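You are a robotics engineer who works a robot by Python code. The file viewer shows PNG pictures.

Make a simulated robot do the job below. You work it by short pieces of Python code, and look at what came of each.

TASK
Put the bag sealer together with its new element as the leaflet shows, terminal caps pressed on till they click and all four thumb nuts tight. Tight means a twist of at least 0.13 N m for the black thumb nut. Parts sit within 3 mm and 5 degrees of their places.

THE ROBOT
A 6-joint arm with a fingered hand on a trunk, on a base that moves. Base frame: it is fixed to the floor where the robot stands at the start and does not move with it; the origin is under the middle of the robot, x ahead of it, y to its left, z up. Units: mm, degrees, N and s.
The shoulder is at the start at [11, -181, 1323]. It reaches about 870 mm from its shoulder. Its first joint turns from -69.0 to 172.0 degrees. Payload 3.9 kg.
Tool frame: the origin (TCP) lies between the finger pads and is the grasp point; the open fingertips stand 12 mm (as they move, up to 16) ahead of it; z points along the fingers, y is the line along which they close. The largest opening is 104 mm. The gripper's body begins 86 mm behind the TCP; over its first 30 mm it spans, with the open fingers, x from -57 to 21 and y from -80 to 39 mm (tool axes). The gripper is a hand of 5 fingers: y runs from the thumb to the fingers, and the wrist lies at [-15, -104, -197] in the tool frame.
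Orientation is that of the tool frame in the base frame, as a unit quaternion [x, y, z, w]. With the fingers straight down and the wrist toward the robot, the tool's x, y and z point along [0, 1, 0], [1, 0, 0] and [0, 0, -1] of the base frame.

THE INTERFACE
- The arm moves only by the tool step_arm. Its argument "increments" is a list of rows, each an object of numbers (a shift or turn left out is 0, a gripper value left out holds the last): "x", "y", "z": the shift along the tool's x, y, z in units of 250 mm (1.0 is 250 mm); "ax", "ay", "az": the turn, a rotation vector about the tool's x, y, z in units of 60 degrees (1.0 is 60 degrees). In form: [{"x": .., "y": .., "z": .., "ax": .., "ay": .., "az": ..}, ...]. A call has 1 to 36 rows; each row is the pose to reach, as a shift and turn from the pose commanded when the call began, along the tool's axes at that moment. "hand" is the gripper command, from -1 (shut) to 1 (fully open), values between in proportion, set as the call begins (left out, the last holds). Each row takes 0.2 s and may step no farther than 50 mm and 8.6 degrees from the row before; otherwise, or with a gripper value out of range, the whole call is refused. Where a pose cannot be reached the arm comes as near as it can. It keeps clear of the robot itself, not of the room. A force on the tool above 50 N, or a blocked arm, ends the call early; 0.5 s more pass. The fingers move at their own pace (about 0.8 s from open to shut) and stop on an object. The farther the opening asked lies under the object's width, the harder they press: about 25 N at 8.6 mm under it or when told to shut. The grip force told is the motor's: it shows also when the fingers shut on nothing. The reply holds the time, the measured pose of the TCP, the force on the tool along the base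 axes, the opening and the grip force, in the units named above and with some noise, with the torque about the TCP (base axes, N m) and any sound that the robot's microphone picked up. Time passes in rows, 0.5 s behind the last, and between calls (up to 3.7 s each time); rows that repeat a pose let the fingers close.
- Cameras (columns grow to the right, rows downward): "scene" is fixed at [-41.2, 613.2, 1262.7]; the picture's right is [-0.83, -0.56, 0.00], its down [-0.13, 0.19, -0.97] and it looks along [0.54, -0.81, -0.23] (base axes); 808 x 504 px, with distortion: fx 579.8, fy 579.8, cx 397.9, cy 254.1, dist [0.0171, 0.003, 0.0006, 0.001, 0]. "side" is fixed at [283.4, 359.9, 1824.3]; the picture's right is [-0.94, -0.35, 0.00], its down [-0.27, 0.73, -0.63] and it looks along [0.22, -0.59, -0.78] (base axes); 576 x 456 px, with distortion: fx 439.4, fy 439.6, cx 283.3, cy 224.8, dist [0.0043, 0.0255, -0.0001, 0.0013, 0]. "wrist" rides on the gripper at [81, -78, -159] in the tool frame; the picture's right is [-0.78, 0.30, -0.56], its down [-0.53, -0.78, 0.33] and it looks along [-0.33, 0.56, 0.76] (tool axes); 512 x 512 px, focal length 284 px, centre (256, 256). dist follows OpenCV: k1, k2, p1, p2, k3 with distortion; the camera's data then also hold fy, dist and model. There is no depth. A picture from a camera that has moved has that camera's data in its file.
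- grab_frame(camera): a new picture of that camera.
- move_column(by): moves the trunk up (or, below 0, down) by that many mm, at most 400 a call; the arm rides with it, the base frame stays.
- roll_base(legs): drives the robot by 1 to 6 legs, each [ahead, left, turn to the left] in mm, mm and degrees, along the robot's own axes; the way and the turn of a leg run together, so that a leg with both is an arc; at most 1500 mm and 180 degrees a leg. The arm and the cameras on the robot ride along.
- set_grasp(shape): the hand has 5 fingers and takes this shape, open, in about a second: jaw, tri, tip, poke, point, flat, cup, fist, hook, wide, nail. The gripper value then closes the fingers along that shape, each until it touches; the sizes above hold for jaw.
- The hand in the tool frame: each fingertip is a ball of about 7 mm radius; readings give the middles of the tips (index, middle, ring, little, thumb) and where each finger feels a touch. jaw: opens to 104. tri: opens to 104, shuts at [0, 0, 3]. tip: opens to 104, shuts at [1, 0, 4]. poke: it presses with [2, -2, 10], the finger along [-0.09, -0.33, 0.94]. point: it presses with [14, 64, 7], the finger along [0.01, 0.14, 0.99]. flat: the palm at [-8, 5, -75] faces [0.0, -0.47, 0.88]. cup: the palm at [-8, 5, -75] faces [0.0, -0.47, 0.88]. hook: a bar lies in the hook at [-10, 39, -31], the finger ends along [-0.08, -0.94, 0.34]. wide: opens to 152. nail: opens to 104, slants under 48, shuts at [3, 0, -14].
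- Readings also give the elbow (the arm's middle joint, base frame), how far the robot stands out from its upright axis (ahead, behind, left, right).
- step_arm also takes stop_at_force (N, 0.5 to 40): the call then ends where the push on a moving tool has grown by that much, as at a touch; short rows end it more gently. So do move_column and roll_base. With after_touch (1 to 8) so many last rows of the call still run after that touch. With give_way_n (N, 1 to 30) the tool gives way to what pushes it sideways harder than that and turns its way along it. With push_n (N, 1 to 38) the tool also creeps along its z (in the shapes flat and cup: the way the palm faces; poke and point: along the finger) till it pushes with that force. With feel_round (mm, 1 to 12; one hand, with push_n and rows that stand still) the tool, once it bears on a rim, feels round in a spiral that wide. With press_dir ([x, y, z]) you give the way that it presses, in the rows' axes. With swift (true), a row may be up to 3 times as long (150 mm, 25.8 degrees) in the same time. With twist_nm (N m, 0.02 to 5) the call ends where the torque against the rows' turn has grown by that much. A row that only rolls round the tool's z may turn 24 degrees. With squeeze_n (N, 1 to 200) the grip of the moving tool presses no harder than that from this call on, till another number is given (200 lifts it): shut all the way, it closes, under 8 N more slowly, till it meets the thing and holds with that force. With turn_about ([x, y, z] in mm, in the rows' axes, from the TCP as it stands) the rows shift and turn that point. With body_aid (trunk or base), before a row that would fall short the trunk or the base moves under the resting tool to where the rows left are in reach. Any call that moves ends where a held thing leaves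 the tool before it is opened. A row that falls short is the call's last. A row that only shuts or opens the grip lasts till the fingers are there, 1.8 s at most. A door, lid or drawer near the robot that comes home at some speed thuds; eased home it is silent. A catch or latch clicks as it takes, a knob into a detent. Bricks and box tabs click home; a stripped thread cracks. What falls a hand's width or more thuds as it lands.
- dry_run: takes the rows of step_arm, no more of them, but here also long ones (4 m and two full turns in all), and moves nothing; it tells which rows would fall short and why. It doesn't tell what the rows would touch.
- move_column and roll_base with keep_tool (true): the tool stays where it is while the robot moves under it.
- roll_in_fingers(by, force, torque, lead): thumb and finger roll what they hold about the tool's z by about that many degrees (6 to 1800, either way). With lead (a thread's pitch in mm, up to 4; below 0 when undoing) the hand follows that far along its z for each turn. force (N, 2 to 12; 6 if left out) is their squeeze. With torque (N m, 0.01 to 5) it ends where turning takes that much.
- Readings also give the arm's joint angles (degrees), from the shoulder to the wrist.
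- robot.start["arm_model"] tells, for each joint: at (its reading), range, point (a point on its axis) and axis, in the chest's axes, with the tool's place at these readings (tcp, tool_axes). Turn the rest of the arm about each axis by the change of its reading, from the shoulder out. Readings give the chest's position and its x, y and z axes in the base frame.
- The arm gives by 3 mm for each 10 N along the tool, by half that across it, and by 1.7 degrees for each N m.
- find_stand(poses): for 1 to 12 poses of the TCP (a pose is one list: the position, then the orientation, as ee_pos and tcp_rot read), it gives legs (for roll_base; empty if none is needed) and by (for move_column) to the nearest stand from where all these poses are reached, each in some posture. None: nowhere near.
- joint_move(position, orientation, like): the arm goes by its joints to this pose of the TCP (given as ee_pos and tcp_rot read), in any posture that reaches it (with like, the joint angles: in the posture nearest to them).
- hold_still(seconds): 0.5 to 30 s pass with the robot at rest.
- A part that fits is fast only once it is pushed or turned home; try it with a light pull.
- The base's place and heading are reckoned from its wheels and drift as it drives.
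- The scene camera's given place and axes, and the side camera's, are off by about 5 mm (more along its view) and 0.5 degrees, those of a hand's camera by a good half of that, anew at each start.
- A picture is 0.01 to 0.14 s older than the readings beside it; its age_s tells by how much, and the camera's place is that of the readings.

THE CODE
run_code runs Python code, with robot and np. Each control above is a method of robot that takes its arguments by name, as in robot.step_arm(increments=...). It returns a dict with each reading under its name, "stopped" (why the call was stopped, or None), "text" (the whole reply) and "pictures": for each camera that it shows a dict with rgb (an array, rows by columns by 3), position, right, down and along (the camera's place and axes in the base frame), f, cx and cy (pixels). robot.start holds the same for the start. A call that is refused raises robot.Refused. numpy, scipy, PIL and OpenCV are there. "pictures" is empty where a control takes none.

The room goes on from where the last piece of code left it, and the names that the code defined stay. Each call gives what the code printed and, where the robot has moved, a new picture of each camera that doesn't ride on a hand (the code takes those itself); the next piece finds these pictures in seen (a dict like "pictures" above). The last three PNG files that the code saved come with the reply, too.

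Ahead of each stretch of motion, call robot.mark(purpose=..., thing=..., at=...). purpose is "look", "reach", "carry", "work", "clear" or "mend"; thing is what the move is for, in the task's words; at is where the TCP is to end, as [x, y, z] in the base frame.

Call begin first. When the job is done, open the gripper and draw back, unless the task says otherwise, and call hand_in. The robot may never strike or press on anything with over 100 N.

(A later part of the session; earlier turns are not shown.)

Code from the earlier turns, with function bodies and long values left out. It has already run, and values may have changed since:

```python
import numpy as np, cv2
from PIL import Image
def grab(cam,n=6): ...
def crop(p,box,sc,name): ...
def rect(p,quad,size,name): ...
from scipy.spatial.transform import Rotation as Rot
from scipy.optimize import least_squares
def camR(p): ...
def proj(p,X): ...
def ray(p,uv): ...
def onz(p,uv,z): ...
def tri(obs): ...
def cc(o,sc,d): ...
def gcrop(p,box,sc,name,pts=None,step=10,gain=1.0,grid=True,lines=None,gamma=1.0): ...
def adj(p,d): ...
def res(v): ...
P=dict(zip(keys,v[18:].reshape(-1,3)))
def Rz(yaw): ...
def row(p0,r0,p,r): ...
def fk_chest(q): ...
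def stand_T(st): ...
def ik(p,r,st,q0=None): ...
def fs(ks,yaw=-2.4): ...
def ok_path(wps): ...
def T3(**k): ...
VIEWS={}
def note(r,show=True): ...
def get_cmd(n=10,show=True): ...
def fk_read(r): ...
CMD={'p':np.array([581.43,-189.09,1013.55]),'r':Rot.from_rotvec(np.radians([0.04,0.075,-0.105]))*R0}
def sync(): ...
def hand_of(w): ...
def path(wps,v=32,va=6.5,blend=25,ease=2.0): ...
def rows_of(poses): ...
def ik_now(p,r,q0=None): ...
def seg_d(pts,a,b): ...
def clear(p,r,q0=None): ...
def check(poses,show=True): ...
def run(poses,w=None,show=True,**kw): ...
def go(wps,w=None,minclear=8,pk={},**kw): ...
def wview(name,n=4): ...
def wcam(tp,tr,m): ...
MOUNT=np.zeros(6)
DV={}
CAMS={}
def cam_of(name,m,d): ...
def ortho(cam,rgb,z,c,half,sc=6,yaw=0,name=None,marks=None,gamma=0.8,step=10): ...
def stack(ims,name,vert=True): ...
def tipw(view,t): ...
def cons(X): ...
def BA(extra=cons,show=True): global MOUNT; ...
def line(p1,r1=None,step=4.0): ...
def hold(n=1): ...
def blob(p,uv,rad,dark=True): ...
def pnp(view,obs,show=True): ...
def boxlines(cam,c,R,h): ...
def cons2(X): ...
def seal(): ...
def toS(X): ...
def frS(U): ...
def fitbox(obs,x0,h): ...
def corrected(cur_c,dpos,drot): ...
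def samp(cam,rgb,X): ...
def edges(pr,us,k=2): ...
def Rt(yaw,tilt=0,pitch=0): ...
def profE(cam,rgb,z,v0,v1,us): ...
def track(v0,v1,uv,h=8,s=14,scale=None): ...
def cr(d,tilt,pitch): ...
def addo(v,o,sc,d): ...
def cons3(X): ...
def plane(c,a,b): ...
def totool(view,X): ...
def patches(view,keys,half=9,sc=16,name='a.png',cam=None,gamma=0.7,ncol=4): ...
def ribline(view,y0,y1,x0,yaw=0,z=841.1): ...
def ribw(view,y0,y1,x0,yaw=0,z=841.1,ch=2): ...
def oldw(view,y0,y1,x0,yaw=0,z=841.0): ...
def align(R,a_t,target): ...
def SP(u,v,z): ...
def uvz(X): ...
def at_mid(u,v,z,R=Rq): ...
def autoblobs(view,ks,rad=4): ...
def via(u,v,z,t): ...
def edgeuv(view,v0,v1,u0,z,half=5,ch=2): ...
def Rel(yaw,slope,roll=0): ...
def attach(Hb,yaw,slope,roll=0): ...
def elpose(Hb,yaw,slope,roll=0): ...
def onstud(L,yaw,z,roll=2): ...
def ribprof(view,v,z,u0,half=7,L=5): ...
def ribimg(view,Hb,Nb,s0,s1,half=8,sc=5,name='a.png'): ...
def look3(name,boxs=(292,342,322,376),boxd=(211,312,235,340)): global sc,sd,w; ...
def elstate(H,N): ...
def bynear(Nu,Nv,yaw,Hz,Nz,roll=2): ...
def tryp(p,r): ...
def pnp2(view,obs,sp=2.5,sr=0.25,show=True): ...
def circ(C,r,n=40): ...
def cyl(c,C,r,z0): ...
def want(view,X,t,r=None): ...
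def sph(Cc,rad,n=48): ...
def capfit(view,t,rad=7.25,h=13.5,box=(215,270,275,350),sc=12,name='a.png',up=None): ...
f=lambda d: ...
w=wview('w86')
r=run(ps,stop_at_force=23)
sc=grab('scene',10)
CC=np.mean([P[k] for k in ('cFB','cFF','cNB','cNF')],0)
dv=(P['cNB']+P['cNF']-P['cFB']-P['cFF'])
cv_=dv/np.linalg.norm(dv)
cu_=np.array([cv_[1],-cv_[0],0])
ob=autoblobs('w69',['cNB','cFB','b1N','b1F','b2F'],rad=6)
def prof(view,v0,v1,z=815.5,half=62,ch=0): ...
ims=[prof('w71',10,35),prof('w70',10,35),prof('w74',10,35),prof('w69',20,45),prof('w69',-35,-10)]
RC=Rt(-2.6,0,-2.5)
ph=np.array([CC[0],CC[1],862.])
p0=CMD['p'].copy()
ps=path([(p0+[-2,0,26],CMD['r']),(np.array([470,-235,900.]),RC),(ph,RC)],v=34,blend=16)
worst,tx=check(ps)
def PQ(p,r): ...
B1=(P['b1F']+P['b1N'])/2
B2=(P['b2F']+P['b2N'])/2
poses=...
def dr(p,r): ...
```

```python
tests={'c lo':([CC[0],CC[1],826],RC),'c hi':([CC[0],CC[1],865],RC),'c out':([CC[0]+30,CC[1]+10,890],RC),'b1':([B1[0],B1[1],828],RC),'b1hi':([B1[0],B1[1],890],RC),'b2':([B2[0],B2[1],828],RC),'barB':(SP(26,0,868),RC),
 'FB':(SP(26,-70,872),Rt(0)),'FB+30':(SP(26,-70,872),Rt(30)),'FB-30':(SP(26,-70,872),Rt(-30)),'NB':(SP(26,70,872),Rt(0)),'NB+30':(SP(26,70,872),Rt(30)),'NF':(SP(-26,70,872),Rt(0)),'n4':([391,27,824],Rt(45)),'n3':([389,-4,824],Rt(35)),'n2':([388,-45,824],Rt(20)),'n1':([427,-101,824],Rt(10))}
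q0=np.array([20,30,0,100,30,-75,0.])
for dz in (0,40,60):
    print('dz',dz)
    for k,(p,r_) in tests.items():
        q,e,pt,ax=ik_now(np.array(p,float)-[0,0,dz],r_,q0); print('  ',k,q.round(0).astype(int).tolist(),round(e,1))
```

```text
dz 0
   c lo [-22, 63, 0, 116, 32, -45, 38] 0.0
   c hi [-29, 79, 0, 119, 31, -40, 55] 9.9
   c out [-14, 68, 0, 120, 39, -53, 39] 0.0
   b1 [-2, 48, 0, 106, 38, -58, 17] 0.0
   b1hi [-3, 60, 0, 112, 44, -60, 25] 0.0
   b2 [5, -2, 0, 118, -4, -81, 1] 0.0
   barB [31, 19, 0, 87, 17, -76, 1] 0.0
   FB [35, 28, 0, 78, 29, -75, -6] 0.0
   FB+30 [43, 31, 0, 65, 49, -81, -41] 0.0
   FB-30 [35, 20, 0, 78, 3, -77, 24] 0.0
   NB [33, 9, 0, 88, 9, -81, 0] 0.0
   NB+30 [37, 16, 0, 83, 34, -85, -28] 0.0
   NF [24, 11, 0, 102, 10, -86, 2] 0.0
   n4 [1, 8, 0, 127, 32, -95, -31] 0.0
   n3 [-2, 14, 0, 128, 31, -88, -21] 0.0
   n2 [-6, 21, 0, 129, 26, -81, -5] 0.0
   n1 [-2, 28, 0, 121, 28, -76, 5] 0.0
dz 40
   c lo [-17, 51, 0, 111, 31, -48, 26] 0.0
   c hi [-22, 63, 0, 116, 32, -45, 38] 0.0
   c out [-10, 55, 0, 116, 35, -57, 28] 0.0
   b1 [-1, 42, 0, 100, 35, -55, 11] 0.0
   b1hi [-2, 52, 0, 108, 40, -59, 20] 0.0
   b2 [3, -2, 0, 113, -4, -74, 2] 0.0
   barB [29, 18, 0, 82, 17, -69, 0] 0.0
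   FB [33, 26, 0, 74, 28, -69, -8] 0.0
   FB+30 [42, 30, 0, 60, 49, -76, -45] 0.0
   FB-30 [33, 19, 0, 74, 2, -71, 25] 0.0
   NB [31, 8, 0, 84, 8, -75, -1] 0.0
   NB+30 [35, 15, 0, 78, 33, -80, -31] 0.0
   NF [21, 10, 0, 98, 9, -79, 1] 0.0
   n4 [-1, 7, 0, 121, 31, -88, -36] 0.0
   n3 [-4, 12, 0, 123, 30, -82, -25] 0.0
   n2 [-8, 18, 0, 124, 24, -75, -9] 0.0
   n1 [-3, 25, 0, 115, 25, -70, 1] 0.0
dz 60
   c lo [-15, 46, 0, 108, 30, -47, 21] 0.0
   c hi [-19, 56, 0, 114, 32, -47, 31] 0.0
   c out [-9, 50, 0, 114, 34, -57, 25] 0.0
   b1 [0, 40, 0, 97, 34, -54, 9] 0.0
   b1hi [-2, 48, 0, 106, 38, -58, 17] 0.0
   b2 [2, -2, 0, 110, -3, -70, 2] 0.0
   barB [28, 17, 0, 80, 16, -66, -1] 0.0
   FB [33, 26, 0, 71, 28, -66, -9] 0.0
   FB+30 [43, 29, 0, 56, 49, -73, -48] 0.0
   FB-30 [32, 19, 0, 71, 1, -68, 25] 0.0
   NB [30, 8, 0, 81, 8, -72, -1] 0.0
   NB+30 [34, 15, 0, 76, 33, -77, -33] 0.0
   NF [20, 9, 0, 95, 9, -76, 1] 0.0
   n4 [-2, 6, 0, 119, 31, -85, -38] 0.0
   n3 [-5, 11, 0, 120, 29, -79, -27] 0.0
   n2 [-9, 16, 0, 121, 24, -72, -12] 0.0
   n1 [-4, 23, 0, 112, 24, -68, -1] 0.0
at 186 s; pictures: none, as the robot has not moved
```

```python
robot.mark(purpose='clear',thing='terminal cap',at=(CMD['p']+[0,0,50]).tolist())
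r=note(robot.move_column(by=50)); sync()
robot.mark(purpose='reach',thing='cover',at=[CC[0],CC[1],827])
r=note(robot.set_grasp(shape='tri')); print(r['fingertips'])
ph=np.array([CC[0],CC[1],848.])
ps=path([(np.array([450,-228,890.]),RC),(ph+[6,0,12],RC),(ph,RC)],v=34,blend=16)
worst,tx=check(ps); assert 'every row' in tx
r=run(ps,w=26); print(r['fingertips'])
w=wview('w87'); DV['w87']=np.r_[np.array(r['ee_pos'])-CMD['p'],0,0,0]
Image.fromarray(w['rgb']).resize((1024,1024),Image.BICUBIC).save('b.png')
org=patches('w87',['cNF','cNB','cFF','cFB','b1N','b2F','b2N','n1'],half=16,sc=9,gamma=0.6)
sc=grab('scene',10); gcrop(sc,(285,300,415,380),8,'c.png',gamma=0.8)
```

```text
t 187.2 pos [566.4, -271.5, 933.3] F [-0.1, -0.7, -0.4] T [0.0, 0.0, 0.01] w 0.1 g 0.1 stop None
cmd [ 565.98 -271.73  935.27] rot err [  5.97 -13.34  -0.22] rms 0.5786741646900527
t 188.1 pos [566.6, -272.1, 934.9] F [0.7, 0.1, -0.3] T [-0.02, 0.01, 0.0] w 94.0 g 0.1 stop None
[[7.7, 57.6, 3.3], [-8.6, 52.6, 3.8], [-25.2, -6.9, -54.8], [-37.1, -7.6, -62.7], [0.4, -55.9, 3.3]]
8 rows {'lever': ('cam', 221), 'shelf': ('kn', 130)} q [-17.  51.   0. 111.  32. -49.  25.] elbow [ -21. -235. 1064.] every row is in reach
t 191.0 pos [404.9, -216.9, 850.1] F [-0.2, -0.1, -0.5] T [0.02, -0.01, -0.01] w 25.3 g 0.0 stop None
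    joints allow a turn about the tool's z of: [110.0, -110.0]
[[9.5, 20.1, 5.0], [-8.8, 19.9, 4.3], [-25.2, -6.9, -54.8], [-36.0, -8.4, -62.4], [0.6, -21.0, 2.8]]
at 191 s; pictures: scene, side, b.png, a.png, c.png
```

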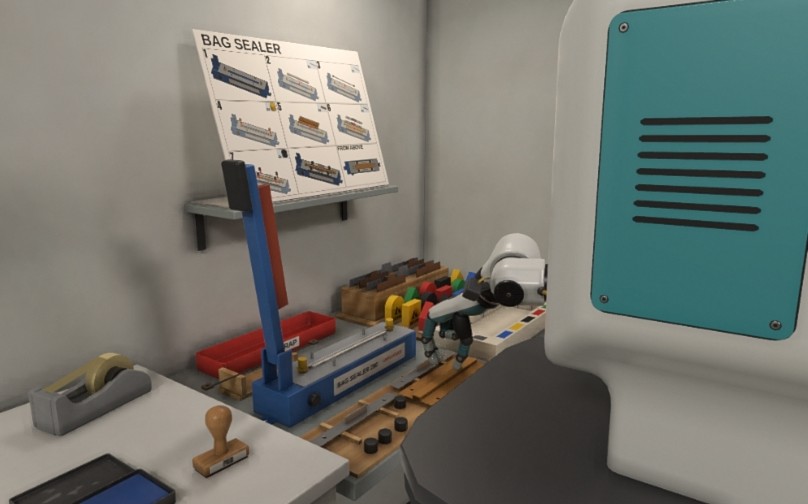

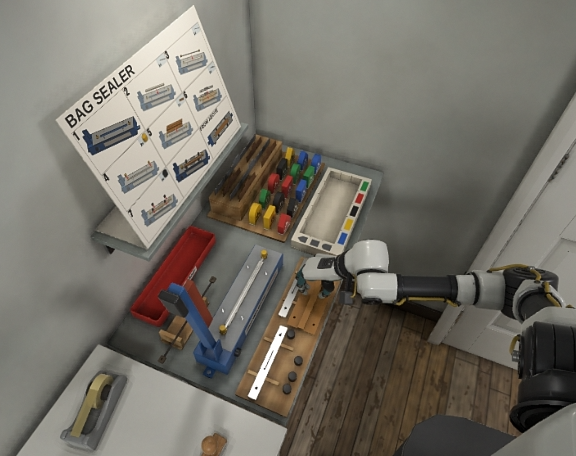

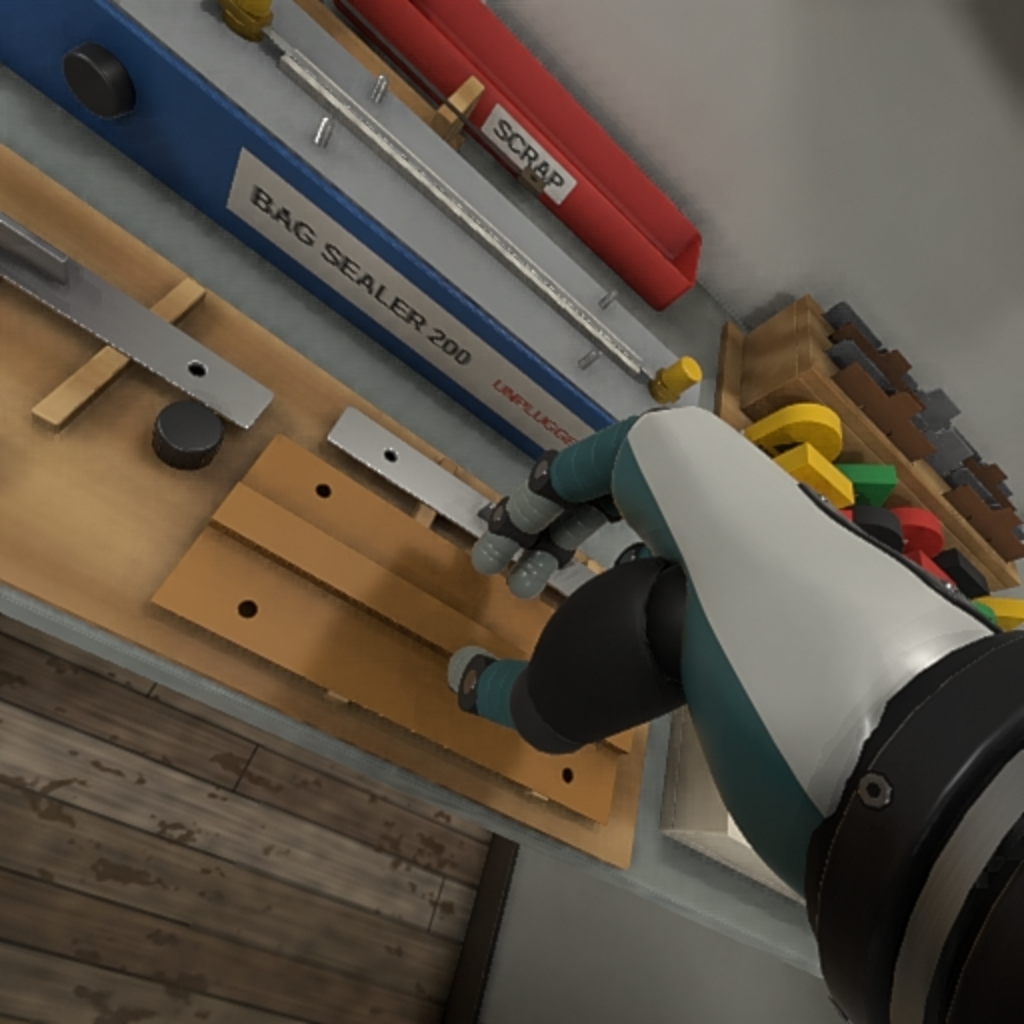

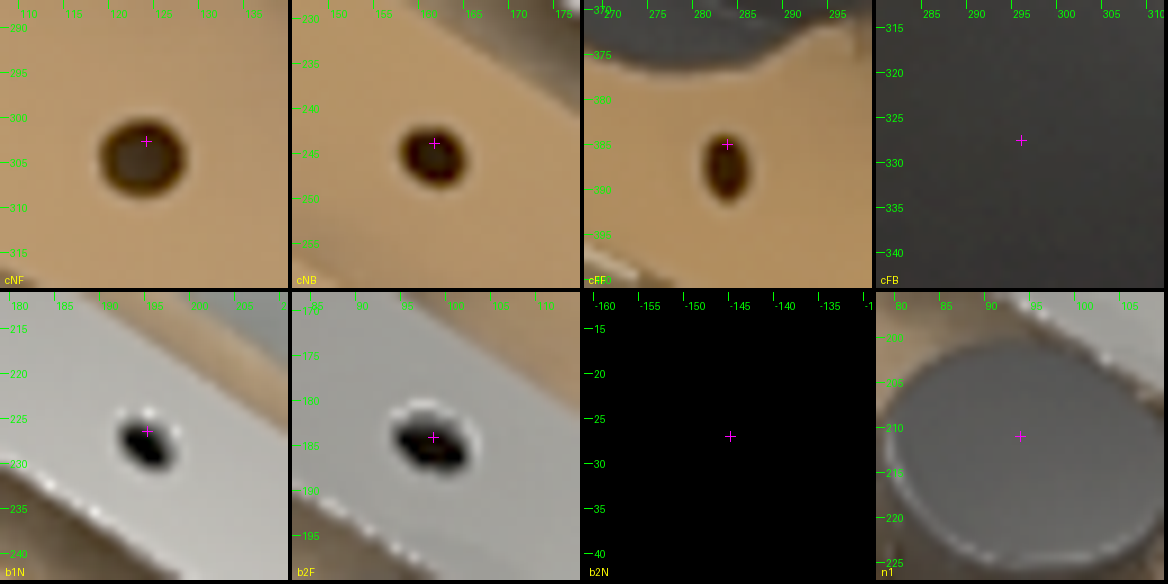

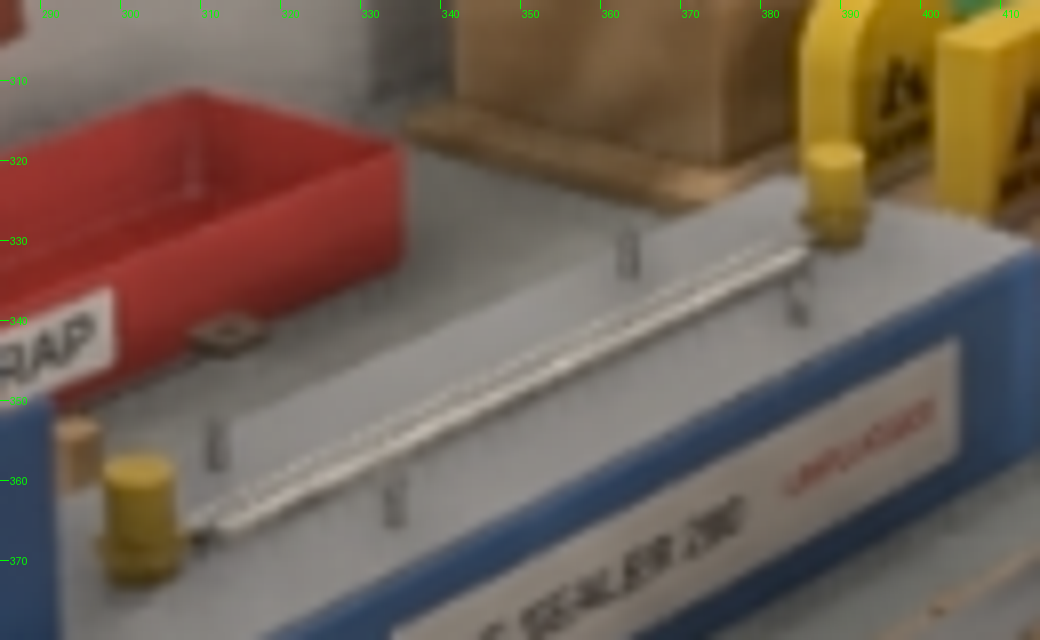

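```python
ob=autoblobs('w87',['cNF','cNB','cFF','b1N','b2F'],rad=8); print(ob)
c=pnp2('w87',ob)
for q in [(76.5,300.5),(303.5,411.5),(140,217.5)]:
    X=onz(c,q,815.5)-CC; print(round(X@cu_,1),round(X@cv_,1))
P['n1']=onz(c,(95.5,213.0),822.4); print(P['n1'])
e=np.array(r['ee_pos'])-CMD['p']; print(e)
DV['w87x']=DV['w87'].copy(); DV['w87x'][:3]-=0.6*e
p=want('w87x',CC,[0.0,-0.6,11.3]); print(p)
ps=[(p+[0,0,k],RC) for k in (15,9,5,3,1.8,0.8,0,-0.8,-1.6,-2.4,-3.2)]
r=run(ps,stop_at_force=2.5); print(r['fingertips'])
w=wview('w88'); DV['w88']=DV['w87x'].copy(); c=pnp2('w88',autoblobs('w88',['cNF','cNB','cFF','b1N','b2F'],rad=8))
print(totool('w88',CC))
gcrop(w,(190,255,300,365),9,'a.png',gamma=0.6)
```

```text
{'cNF': array([123.93, 304.61]), 'cNB': array([161.79, 245.49]), 'cFF': array([282.07, 375.02]), 'b1N': array([199.47, 221.45]), 'b2F': array([ 98.55, 185.09])}
w87 [-0.43  1.53  4.8  -0.09  1.56 -0.52] {'cNF': [0.7, -1.0], 'cNB': [-0.2, -1.0], 'cFF': [0.2, 8.1], 'b1N': [-4.3, 5.0], 'b2F': [-0.0, 0.1]}
-37.3 94.9
-38.7 -97.9
36.0 93.7
[ 427.02 -101.47  822.4 ]
[-0.26  0.99  2.1 ]
[ 405.85 -218.81  823.28]
t 193.1 pos [406.8, -219.1, 827.9] F [-0.9, -1.0, 1.7] T [0.0, 0.0, 0.01] w 25.2 g 0.1 stop stopped in row 7: the force on the tool changed by as much as was asked; the commanded pose now lies on the row's line, as far along as the tool got
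    touch: [-, -, -, -, [4.0, -24.2, 11.6]]
    joints allow a turn about the tool's z of: [120.0, -110.0]
    stopped in row 7: the force on the tool changed by as much as was asked; the commanded pose now lies on the row's line, as far along as the tool got
cmd [ 405.9  -218.96  826.81] rot err [-0.04 -2.48 -2.59] rms 0.4812527200303464
[[9.5, 20.1, 5.0], [-8.8, 19.9, 4.3], [-25.2, -6.9, -54.8], [-36.0, -8.4, -62.4], [0.6, -21.0, 2.8]]
w88 [ 0.31  0.15  1.1  -0.06 -0.15  0.22] {'cNF': [-0.1, -0.0], 'cNB': [-0.0, 0.3], 'cFF': [-0.1, -0.1], 'b1N': [1.8, -3.1], 'b2F': [-0.2, 0.1]}
[ 0.88 -1.65 12.33]
at 193 s; pictures: scene, side, a.png
```

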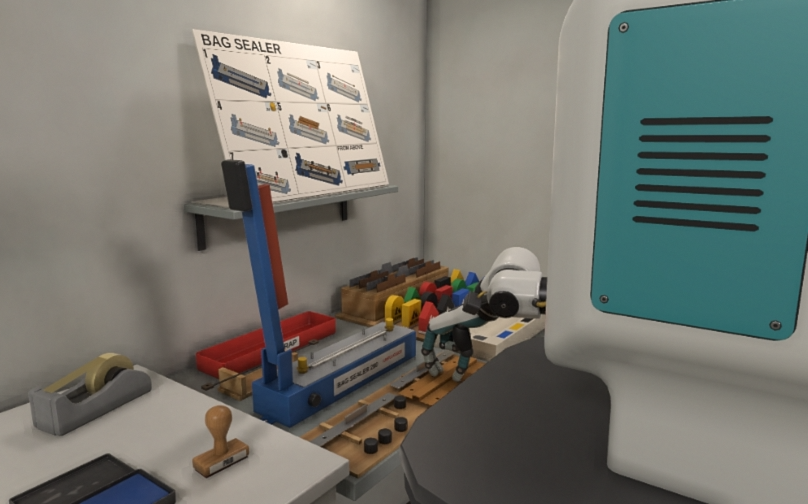

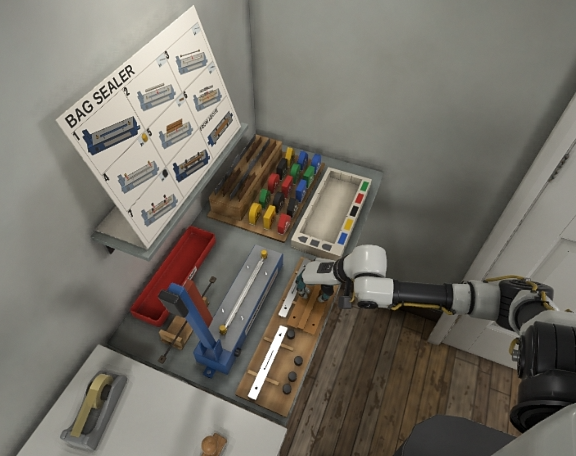

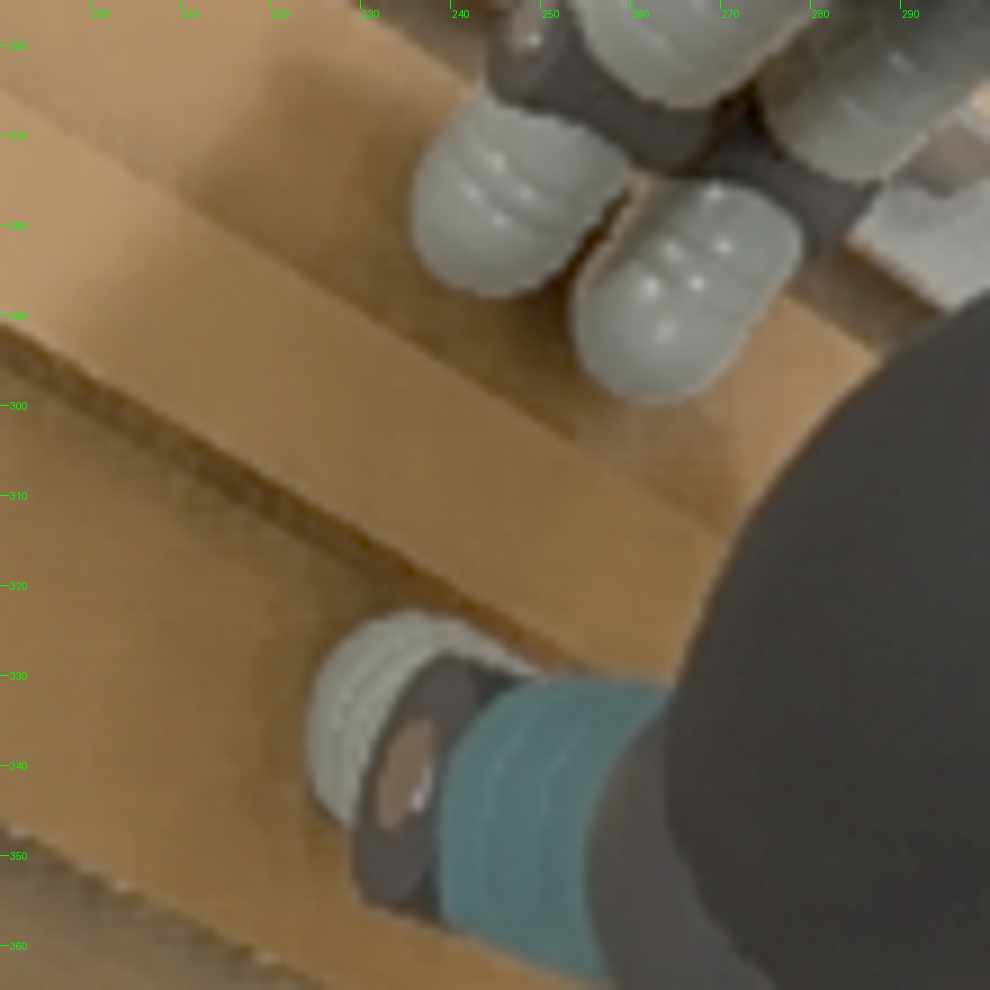

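```python
RC0=Rt(-2.6,0,-0.5)
pv=CMD['p']+CMD['r'].apply([0,-22,11.5])
p=pv-RC0.apply([0,-22,11.5])+cu_*(-1.1)+cv_*0.5+[0,0,-0.8]
robot.mark(purpose='reach',thing='cover',at=p.tolist())
r=run([(p,RC0)]*2); print(r['fingertips'])
r=run([(p,RC0)]*5,w=0,squeeze_n=8); print(r['fingertips'])
w=wview('w89'); DV['w89']=DV['w88'].copy(); c=pnp2('w89',autoblobs('w89',['cNF','cNB','cFF','b2F'],rad=7))
print(totool('w89',CC))
gcrop(w,(190,255,300,365),9,'a.png',gamma=0.6)
```

```text
t 193.6 pos [406.6, -218.1, 826.3] F [-0.4, -0.4, 3.6] T [0.0, 0.05, 0.03] w 25.6 g 0.0 stop None
    touch: [-, [-13.3, 17.8, 12.4], -, -, [3.1, -23.7, 11.6]]
    joints allow a turn about the tool's z of: [120.0, -110.0]
[[9.5, 20.1, 5.0], [-8.8, 19.9, 4.3], [-25.2, -6.9, -54.8], [-36.0, -8.4, -62.4], [0.8, -20.1, 3.6]]
t 195.2 pos [406.9, -217.9, 826.6] F [0.6, -0.3, 3.3] T [0.01, -0.02, 0.0] w 12.4 g 8.6 stop None
    mean force: [0.14, -0.18, 3.25]
    touch: [[9.1, 8.5, 5.7], [-8.8, 9.4, 6.3], -, -, [0.2, -7.4, 5.3]]
    joints allow a turn about the tool's z of: [120.0, -110.0]
[[10.2, 13.5, 3.3], [-8.8, 13.9, 3.4], [-25.5, -7.9, -58.5], [-35.8, -7.8, -64.6], [-0.5, -11.7, 4.1]]
w89 [-0.98  0.21  2.5   0.46 -0.02 -0.12] {'cNF': [0.2, -0.2], 'cNB': [0.4, 0.5], 'cFF': [-0.2, 0.1], 'b2F': [-0.5, -0.2]}
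[ 0.27  0.78 12.26]
at 195 s; pictures: scene, side, a.png
```

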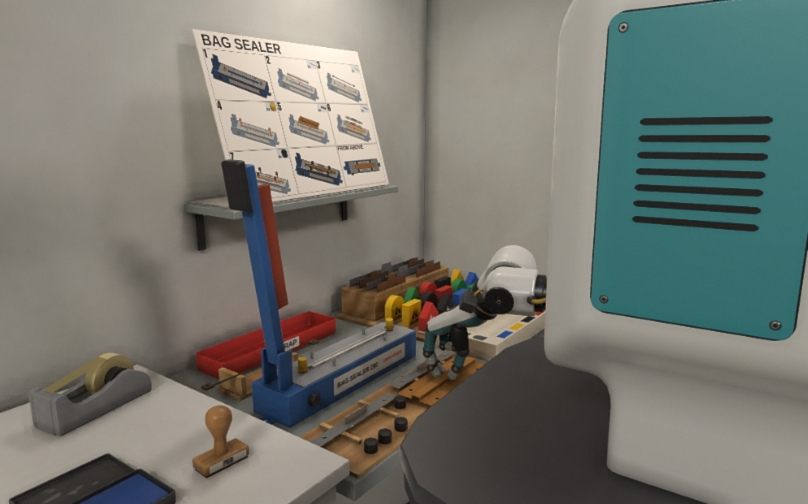

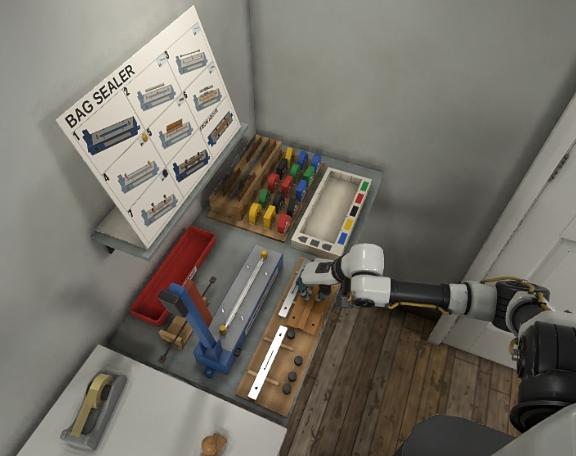

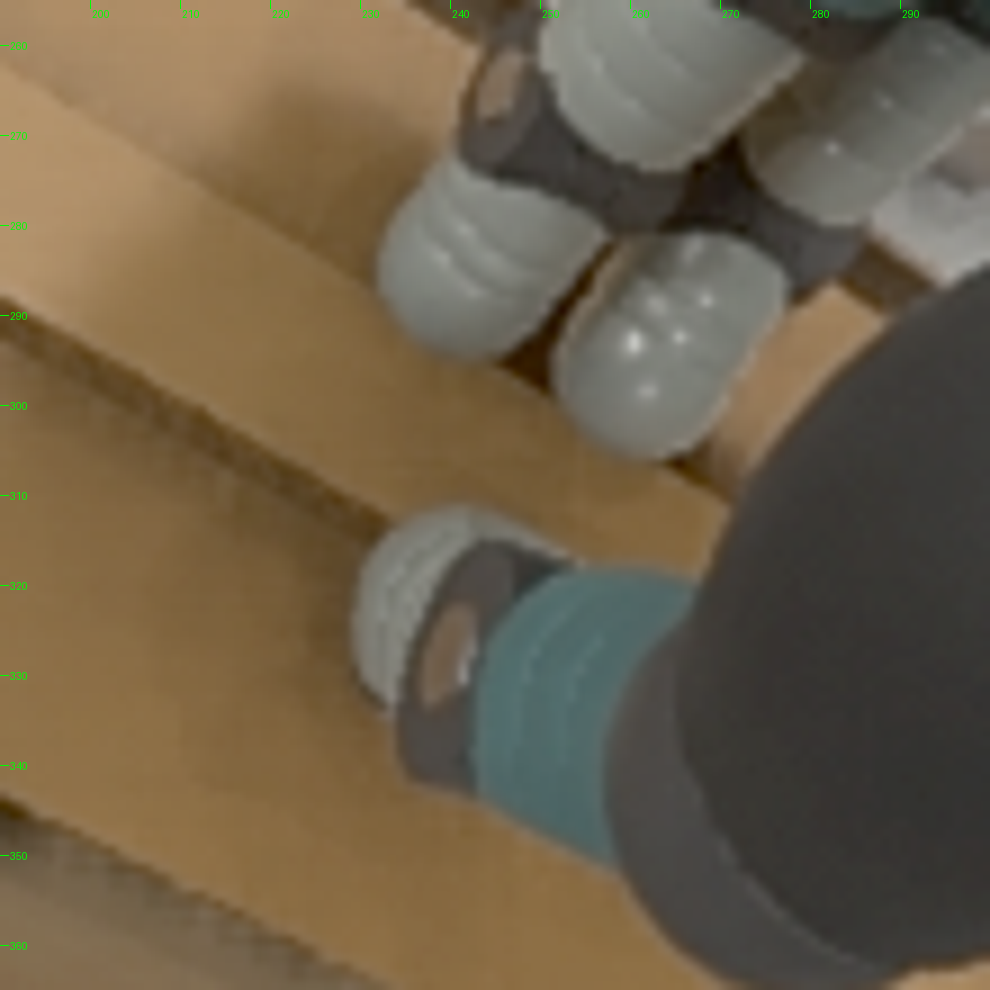

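```python
p0=CMD['p'].copy()
robot.mark(purpose='carry',thing='cover',at=SP(0,0,880).tolist())
r=run([(p0+[0,0,k],RC0) for k in (2,5,9,14)]); print(r['fingertips'])
w=wview('w90')
gcrop(w,(50,200,330,430),3.8,'a.png',gamma=0.6,step=20)
sc=grab('scene',8); gcrop(sc,(392,340,502,420),9,'c.png',gamma=0.8)
```

```text
t 196.5 pos [405.7, -218.7, 832.5] F [0.0, 0.7, 0.0] T [-0.03, 0.01, 0.02] w 3.5 g 0.1 stop stopped in row 4: the held thing left the tool; the commanded pose is now the measured one
    joints allow a turn about the tool's z of: [120.0, -110.0]
    stopped in row 4: the held thing left the tool; the commanded pose is now the measured one
cmd [ 404.91 -218.04  832.94] rot err [-0.15 -0.56 -2.39] rms 0.516609997969646
[[7.3, 8.5, 3.7], [-8.7, 10.1, 3.8], [-24.9, -6.4, -55.3], [-37.3, -8.5, -62.1], [-0.3, -7.3, 3.5]]
at 197 s; pictures: scene, side, a.png, c.png
```

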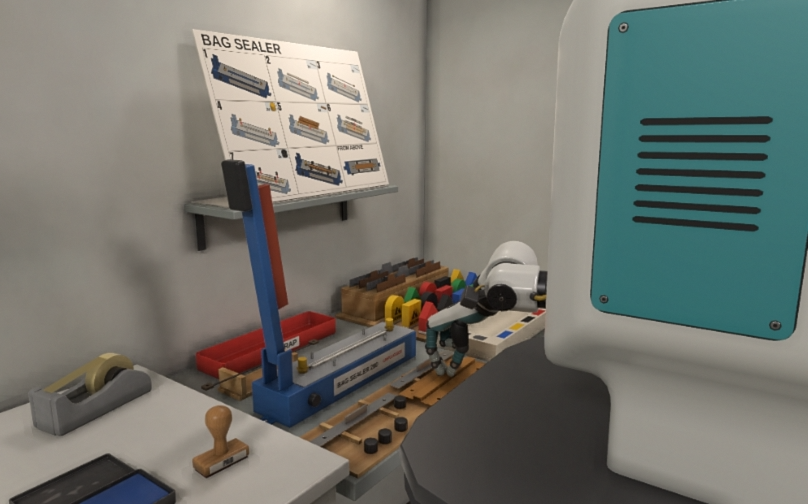

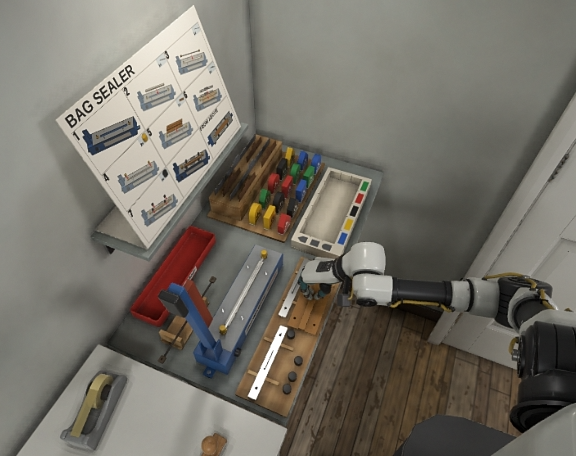

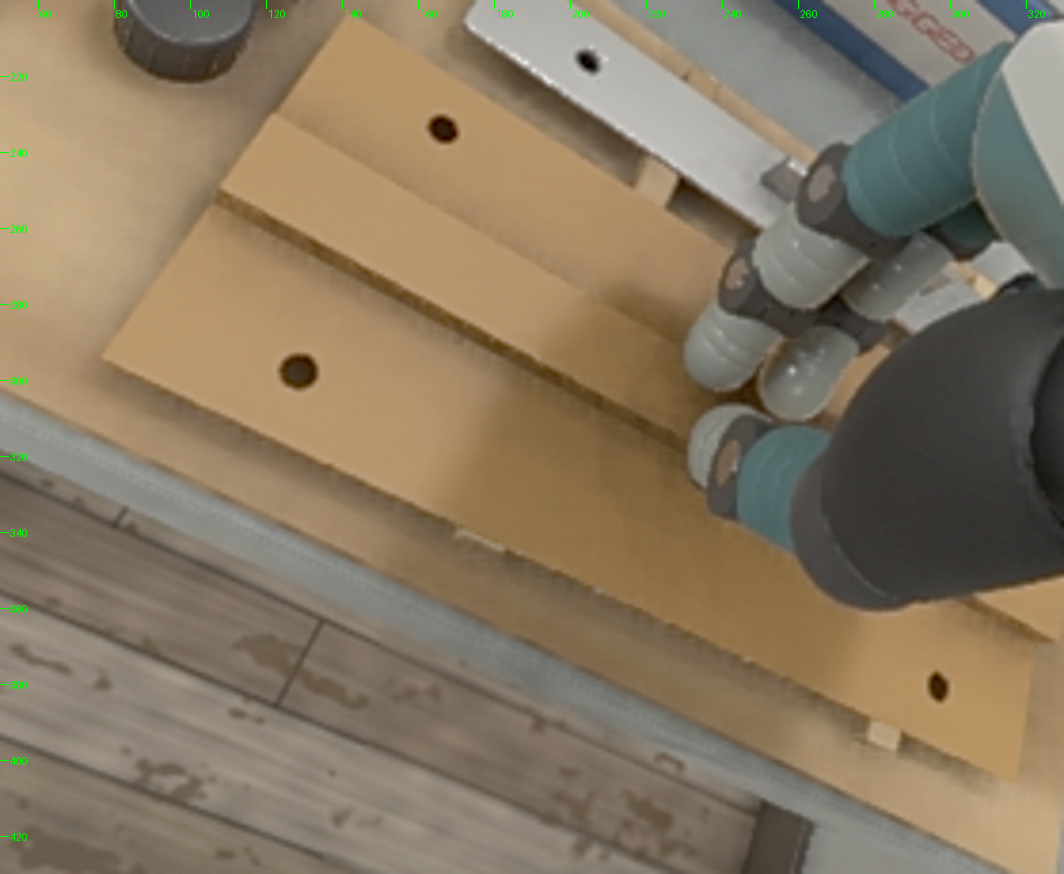

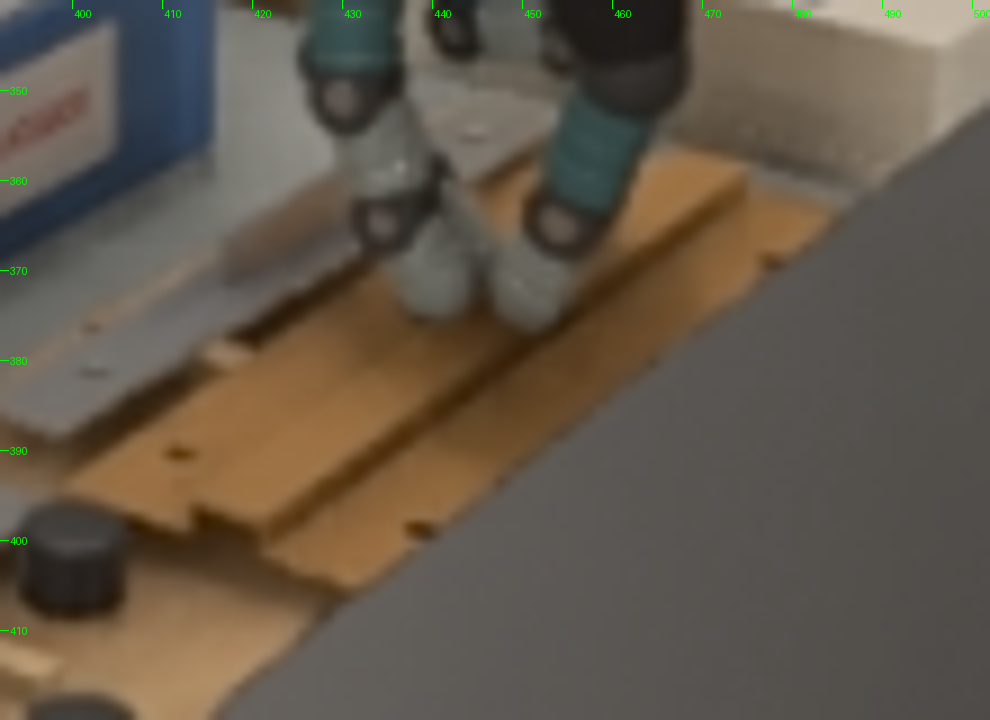

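```python
def blob2(view,uv,rad=6,it=3):
    g=VIEWS[view]['rgb'].astype(float).mean(2); uv=np.array(uv,float)
    for i in range(it):
        x0,y0=int(round(uv[0]-.5)),int(round(uv[1]-.5)); R=rad+1
        sub=g[y0-R:y0+R+1,x0-R:x0+R+1]; Y,X=np.mgrid[y0-R:y0+R+1,x0-R:x0+R+1]+.5
        m=(X-uv[0])**2+(Y-uv[1])**2<=rad**2; bg=np.median(sub[~m]); lo=sub[m].min()
        wt=np.clip((bg*0.85+lo*0.15-sub)/(0.6*(bg-lo)),0,1)*m; uv=np.array([(wt*X).sum(),(wt*Y).sum()])/wt.sum()
    return uv
ob={'b1N':blob2('w90',(205,215.7),5)}; DV['w90']=DV['w88'].copy()
org=patches('w90',['b2F','b1N','n1','sNF','sNB','sFF','sFB'],half=16,sc=9,gamma=0.6)
hs={k:blob2('w90',q,7) for k,q in dict(cNF=(128.7,297.5),cNB=(166.7,233.8),cFF=(297,380.8)).items()}; print(ob,hs)
```

```text
{'b1N': array([204.79, 216.2 ])} {'cNF': array([128.7 , 297.79]), 'cNB': array([166.67, 234.09]), 'cFF': array([296.91, 380.82])}
at 197 s; pictures: a.png
```

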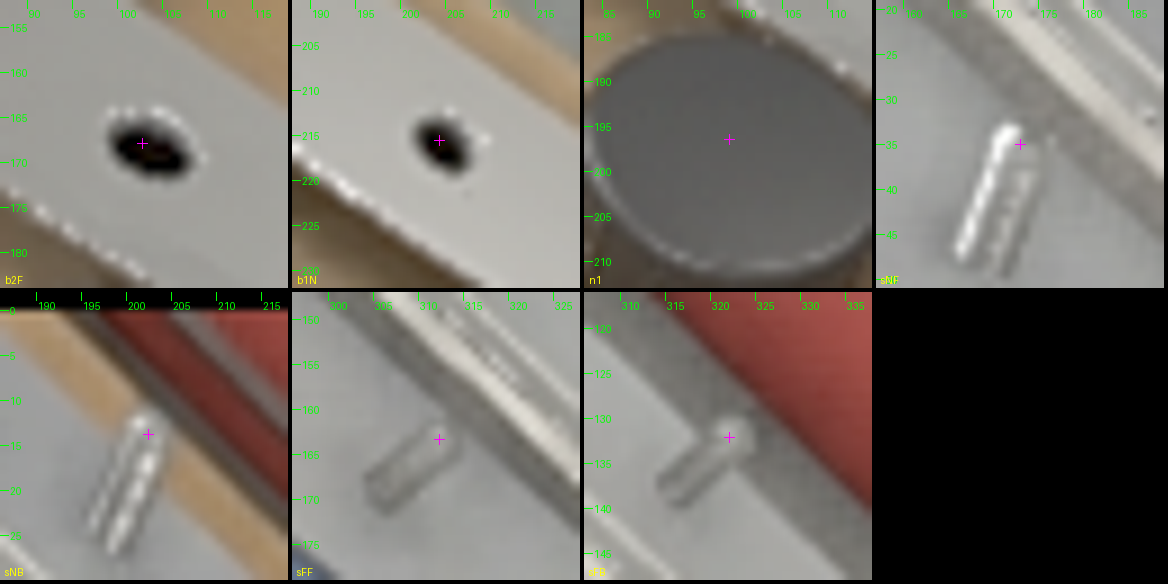

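```python
c=pnp2('w90',dict(b2F=(103.6,168.7),b1N=(204.8,216.2),sNF=(173.0,35.0),sNB=(202.6,13.6),sFF=(312.4,163.4),sFB=(322.2,132.0)),sp=1.5,sr=0.2)
LOC=dict(cNF=(-26,70),cNB=(26,70),cFF=(-26,-70),cFB=(26,-70))
def coverpose(view,hs,z=815.5):
    c=CAMS[view]; X={k:onz(c,q,z) for k,q in hs.items()}
    def f(x):
        a=np.radians(x[2]); Rm=np.array([[np.cos(a),-np.sin(a)],[np.sin(a),np.cos(a)]])
        return np.concatenate([x[:2]+Rm@np.array(LOC[k])-X[k][:2] for k in X])
    s=least_squares(f,[405,-218,-2.5]); print('cover',s.x.round(2),s.fun.round(2)); return s.x
cp=coverpose('w90',hs); print(CC, totool('w90',[cp[0],cp[1],815.5]))
```

```text
w90 [ 0.08  0.83  1.4  -0.1  -0.01 -0.  ] {'b2F': [-0.2, -0.0], 'b1N': [0.1, -0.3], 'sNF': [0.1, 0.2], 'sNB': [-0.2, 0.0], 'sFF': [0.2, 0.0], 'sFB': [0.1, -0.0]}
cover [ 405.78 -217.37   -0.77] [ 0.01 -0.19 -0.08 -0.17  0.07  0.36]
[ 405.16 -217.89  815.52] [-0.05  0.6  18.85]
at 197 s; pictures: none, as the robot has not moved
```

```python
RC0=Rt(-2.5,0,-1.0)
p0=CMD['p'].copy(); pa=p0+[0,0,-5.2]; pb=pa-cu_*12.0
robot.mark(purpose='mend',thing='cover',at=pb.tolist())
ps=[(p0,RC0),(p0+[0,0,-1],RC0),(pa,RC0)]+[(pa+(pb-pa)*k/4,RC0) for k in range(1,5)]
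r=run(ps,w=26); print(r['fingertips'])
w=wview('w91'); DV['w91']=DV['w90'].copy()
gcrop(w,(50,150,350,430),3.6,'b.png',gamma=0.6,step=20)
org=patches('w91',['b2F','b1N','sNF','sNB','sFF','sFB'],half=16,sc=9,gamma=0.6)
```

```text
t 198.4 pos [392.9, -217.5, 827.9] F [-0.3, 0.9, -0.2] T [-0.01, -0.02, -0.01] w 25.5 g 0.1 stop None
    joints allow a turn about the tool's z of: [120.0, -110.0]
[[7.6, 20.3, 4.6], [-9.2, 19.7, 3.8], [-25.5, -6.8, -54.7], [-37.3, -8.5, -62.1], [0.0, -20.8, 3.0]]
at 198 s; pictures: scene, side, b.png, a.png
```

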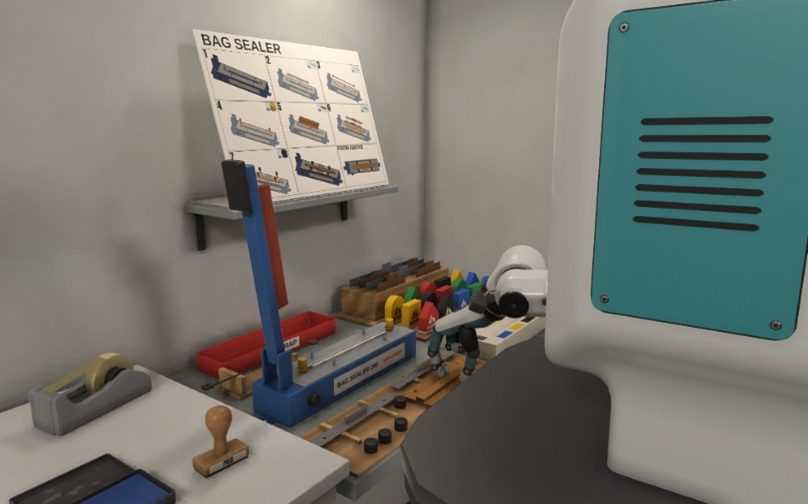

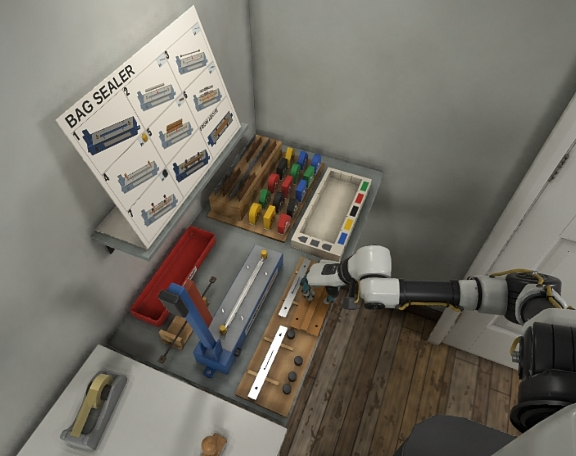

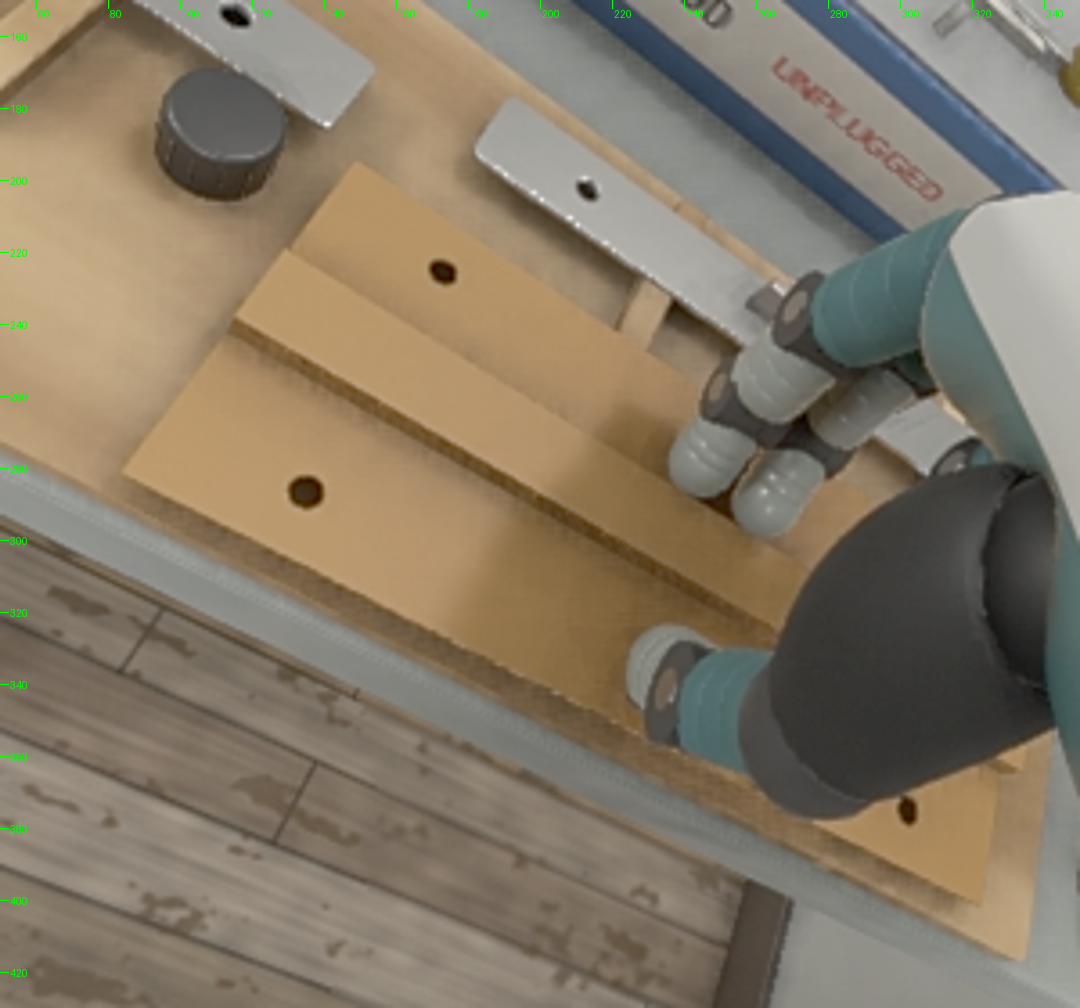

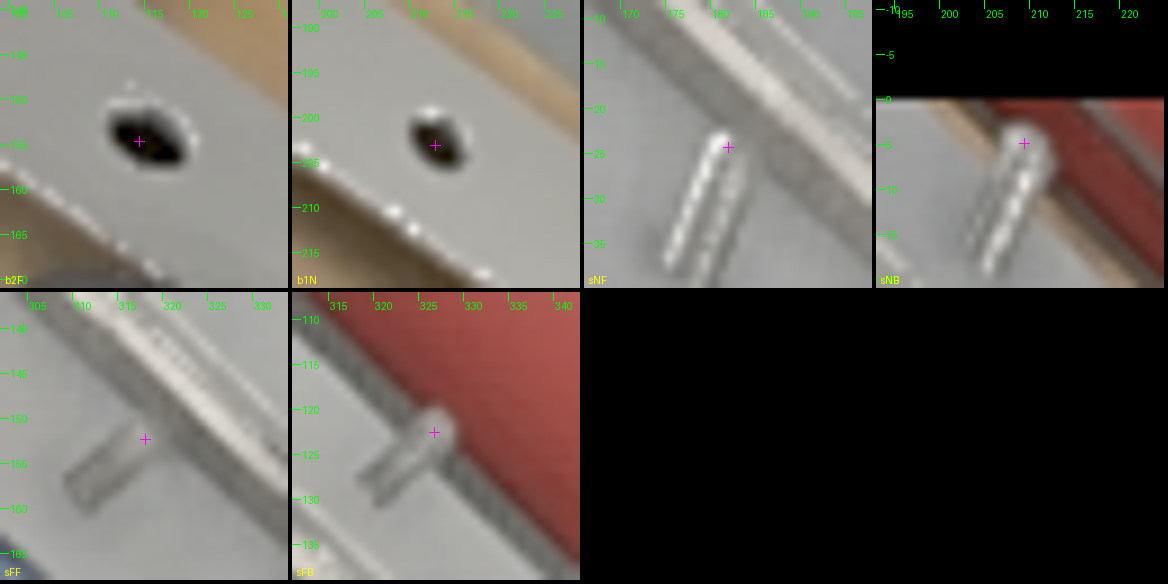

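```python
c=pnp2('w91',dict(b2F=(115.3,154.4),b1N=(213.0,202.8),sNF=(182.5,24.3),sNB=(209.8,5.0),sFB=(326.8,122.2)),sp=1.5,sr=0.2)
hs={k:blob2('w91',q,7) for k,q in dict(cNF=(135,286.5),cNB=(173,225.3),cFF=(302.3,375)).items()}
cp=coverpose('w91',hs)
prof('w91',35,50); prof('w91',35,50,z=808)
print(totool('w91',[cp[0],cp[1],815.5]))
```

```text
w91 [-0.6   0.87  1.47 -0.02  0.    0.02] {'b2F': [-0.2, -0.1], 'b1N': [0.3, -0.1], 'sNF': [-0.1, 0.1], 'sNB': [-0.1, -0.0], 'sFB': [0.1, 0.1]}
cover [ 399.31 -215.95   -1.04] [ 0.13  0.3   0.31  1.1  -0.44 -1.4 ]
w91 cam u,z -96 178 [(-60.4, -2.47), (-59.3, 2.16), (-58.3, 1.18), (-57.4, -0.55), (-53.6, 0.46), (-52.7, 0.67), (-51.9, -0.69), (-50.9, -0.76), (-50.0, 0.75), (-49.0, -2.02), (-47.3, -0.52), (-46.1, -0.25), (-44.8, 7.79), (-43.5, -0.43), (-21.9, -0.26), (-19.3, -0.87), (-15.5, -3.21), (-14.3, 0.43), (-12.3, 8.13), (-11.0, -0.59), (4.1, -2.0), (5.8, 0.3), (7.9, 0.26), (9.6, 0.27), (9.8, 0.27), (29.4, -2.1), (39.2, -1.48), (43.9, -0.48), (47.0, 6.82), (48.6, -1.98)]
w91 cam u,z -96 178 [(-60.8, 1.08), (-59.8, -0.86), (-58.8, -2.41), (-57.8, 2.19), (-56.7, 1.39), (-55.8, -0.54), (-51.8, 0.55), (-50.8, 0.7), (-50.0, -0.67), (-48.9, -0.86), (-48.1, 0.7), (-47.1, -1.85), (-45.2, -0.49), (-44.0, -0.3), (-42.6, 7.87), (-41.3, -0.44), (-18.8, -0.29), (-16.0, -0.87), (-15.5, -0.86), (-12.1, -3.26), (-10.8, 0.4), (-8.8, 8.06), (-7.4, -0.58), (8.3, -1.92), (10.1, 0.28), (12.2, 0.25), (14.3, 0.27), (14.9, 0.27), (34.7, -1.77), (44.7, -1.54), (49.9, -0.46), (53.0, 6.57), (54.6, -2.01)]
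[ 0.98  6.71 13.83]
at 198 s; pictures: none, as the robot has not moved
```

```python
RC1=Rt(-1.1,0,-0.8); CV=np.array([cp[0]-0.3,cp[1]-0.3,815.5])
p=want('w91',CV,[0.0,-0.4,16.0],RC1); print(p)
p0=CMD['p'].copy()
robot.mark(purpose='mend',thing='cover',at=(p+[0,0,-11]).tolist())
ps=[(p0+[1.5,0,4],RC1),((p0+p)/2+[0,0,5],RC1),(p+[0,0,2],RC1),(p,RC1)]
r=run(ps,w=77); print(r['fingertips'])
w=wview('w92'); DV['w92']=DV['w91'].copy()
hs={k:blob2('w92',proj(cam_of('w92',MOUNT,DV['w92']),CV+Rz(cp[2]).apply([*LOC[k],0]) if False else CV+Rot.from_euler('z',cp[2],degrees=True).apply([*LOC[k],0]))[0],7) for k in ('cNF','cNB')}
print(hs)
gcrop(w,(100,180,340,420),4.4,'b.png',gamma=0.6,step=20,lines=[sph(r['fingertips'][i],6.5) for i in (0,1,4)])
```

```text
[ 399.79 -217.11  830.04]
t 199.4 pos [400.3, -217.8, 829.8] F [0.6, -0.2, 0.0] T [-0.01, -0.02, 0.01] w 76.2 g 0.0 stop None
    joints allow a turn about the tool's z of: [120.0, -110.0]
[[8.5, 45.2, 3.3], [-7.4, 44.6, 3.8], [-25.5, -6.8, -54.7], [-37.3, -8.5, -62.1], [-0.7, -45.4, 2.8]]
{'cNF': array([128.32, 294.99]), 'cNB': array([169.26, 232.73])}
at 199 s; pictures: scene, side, b.png
```

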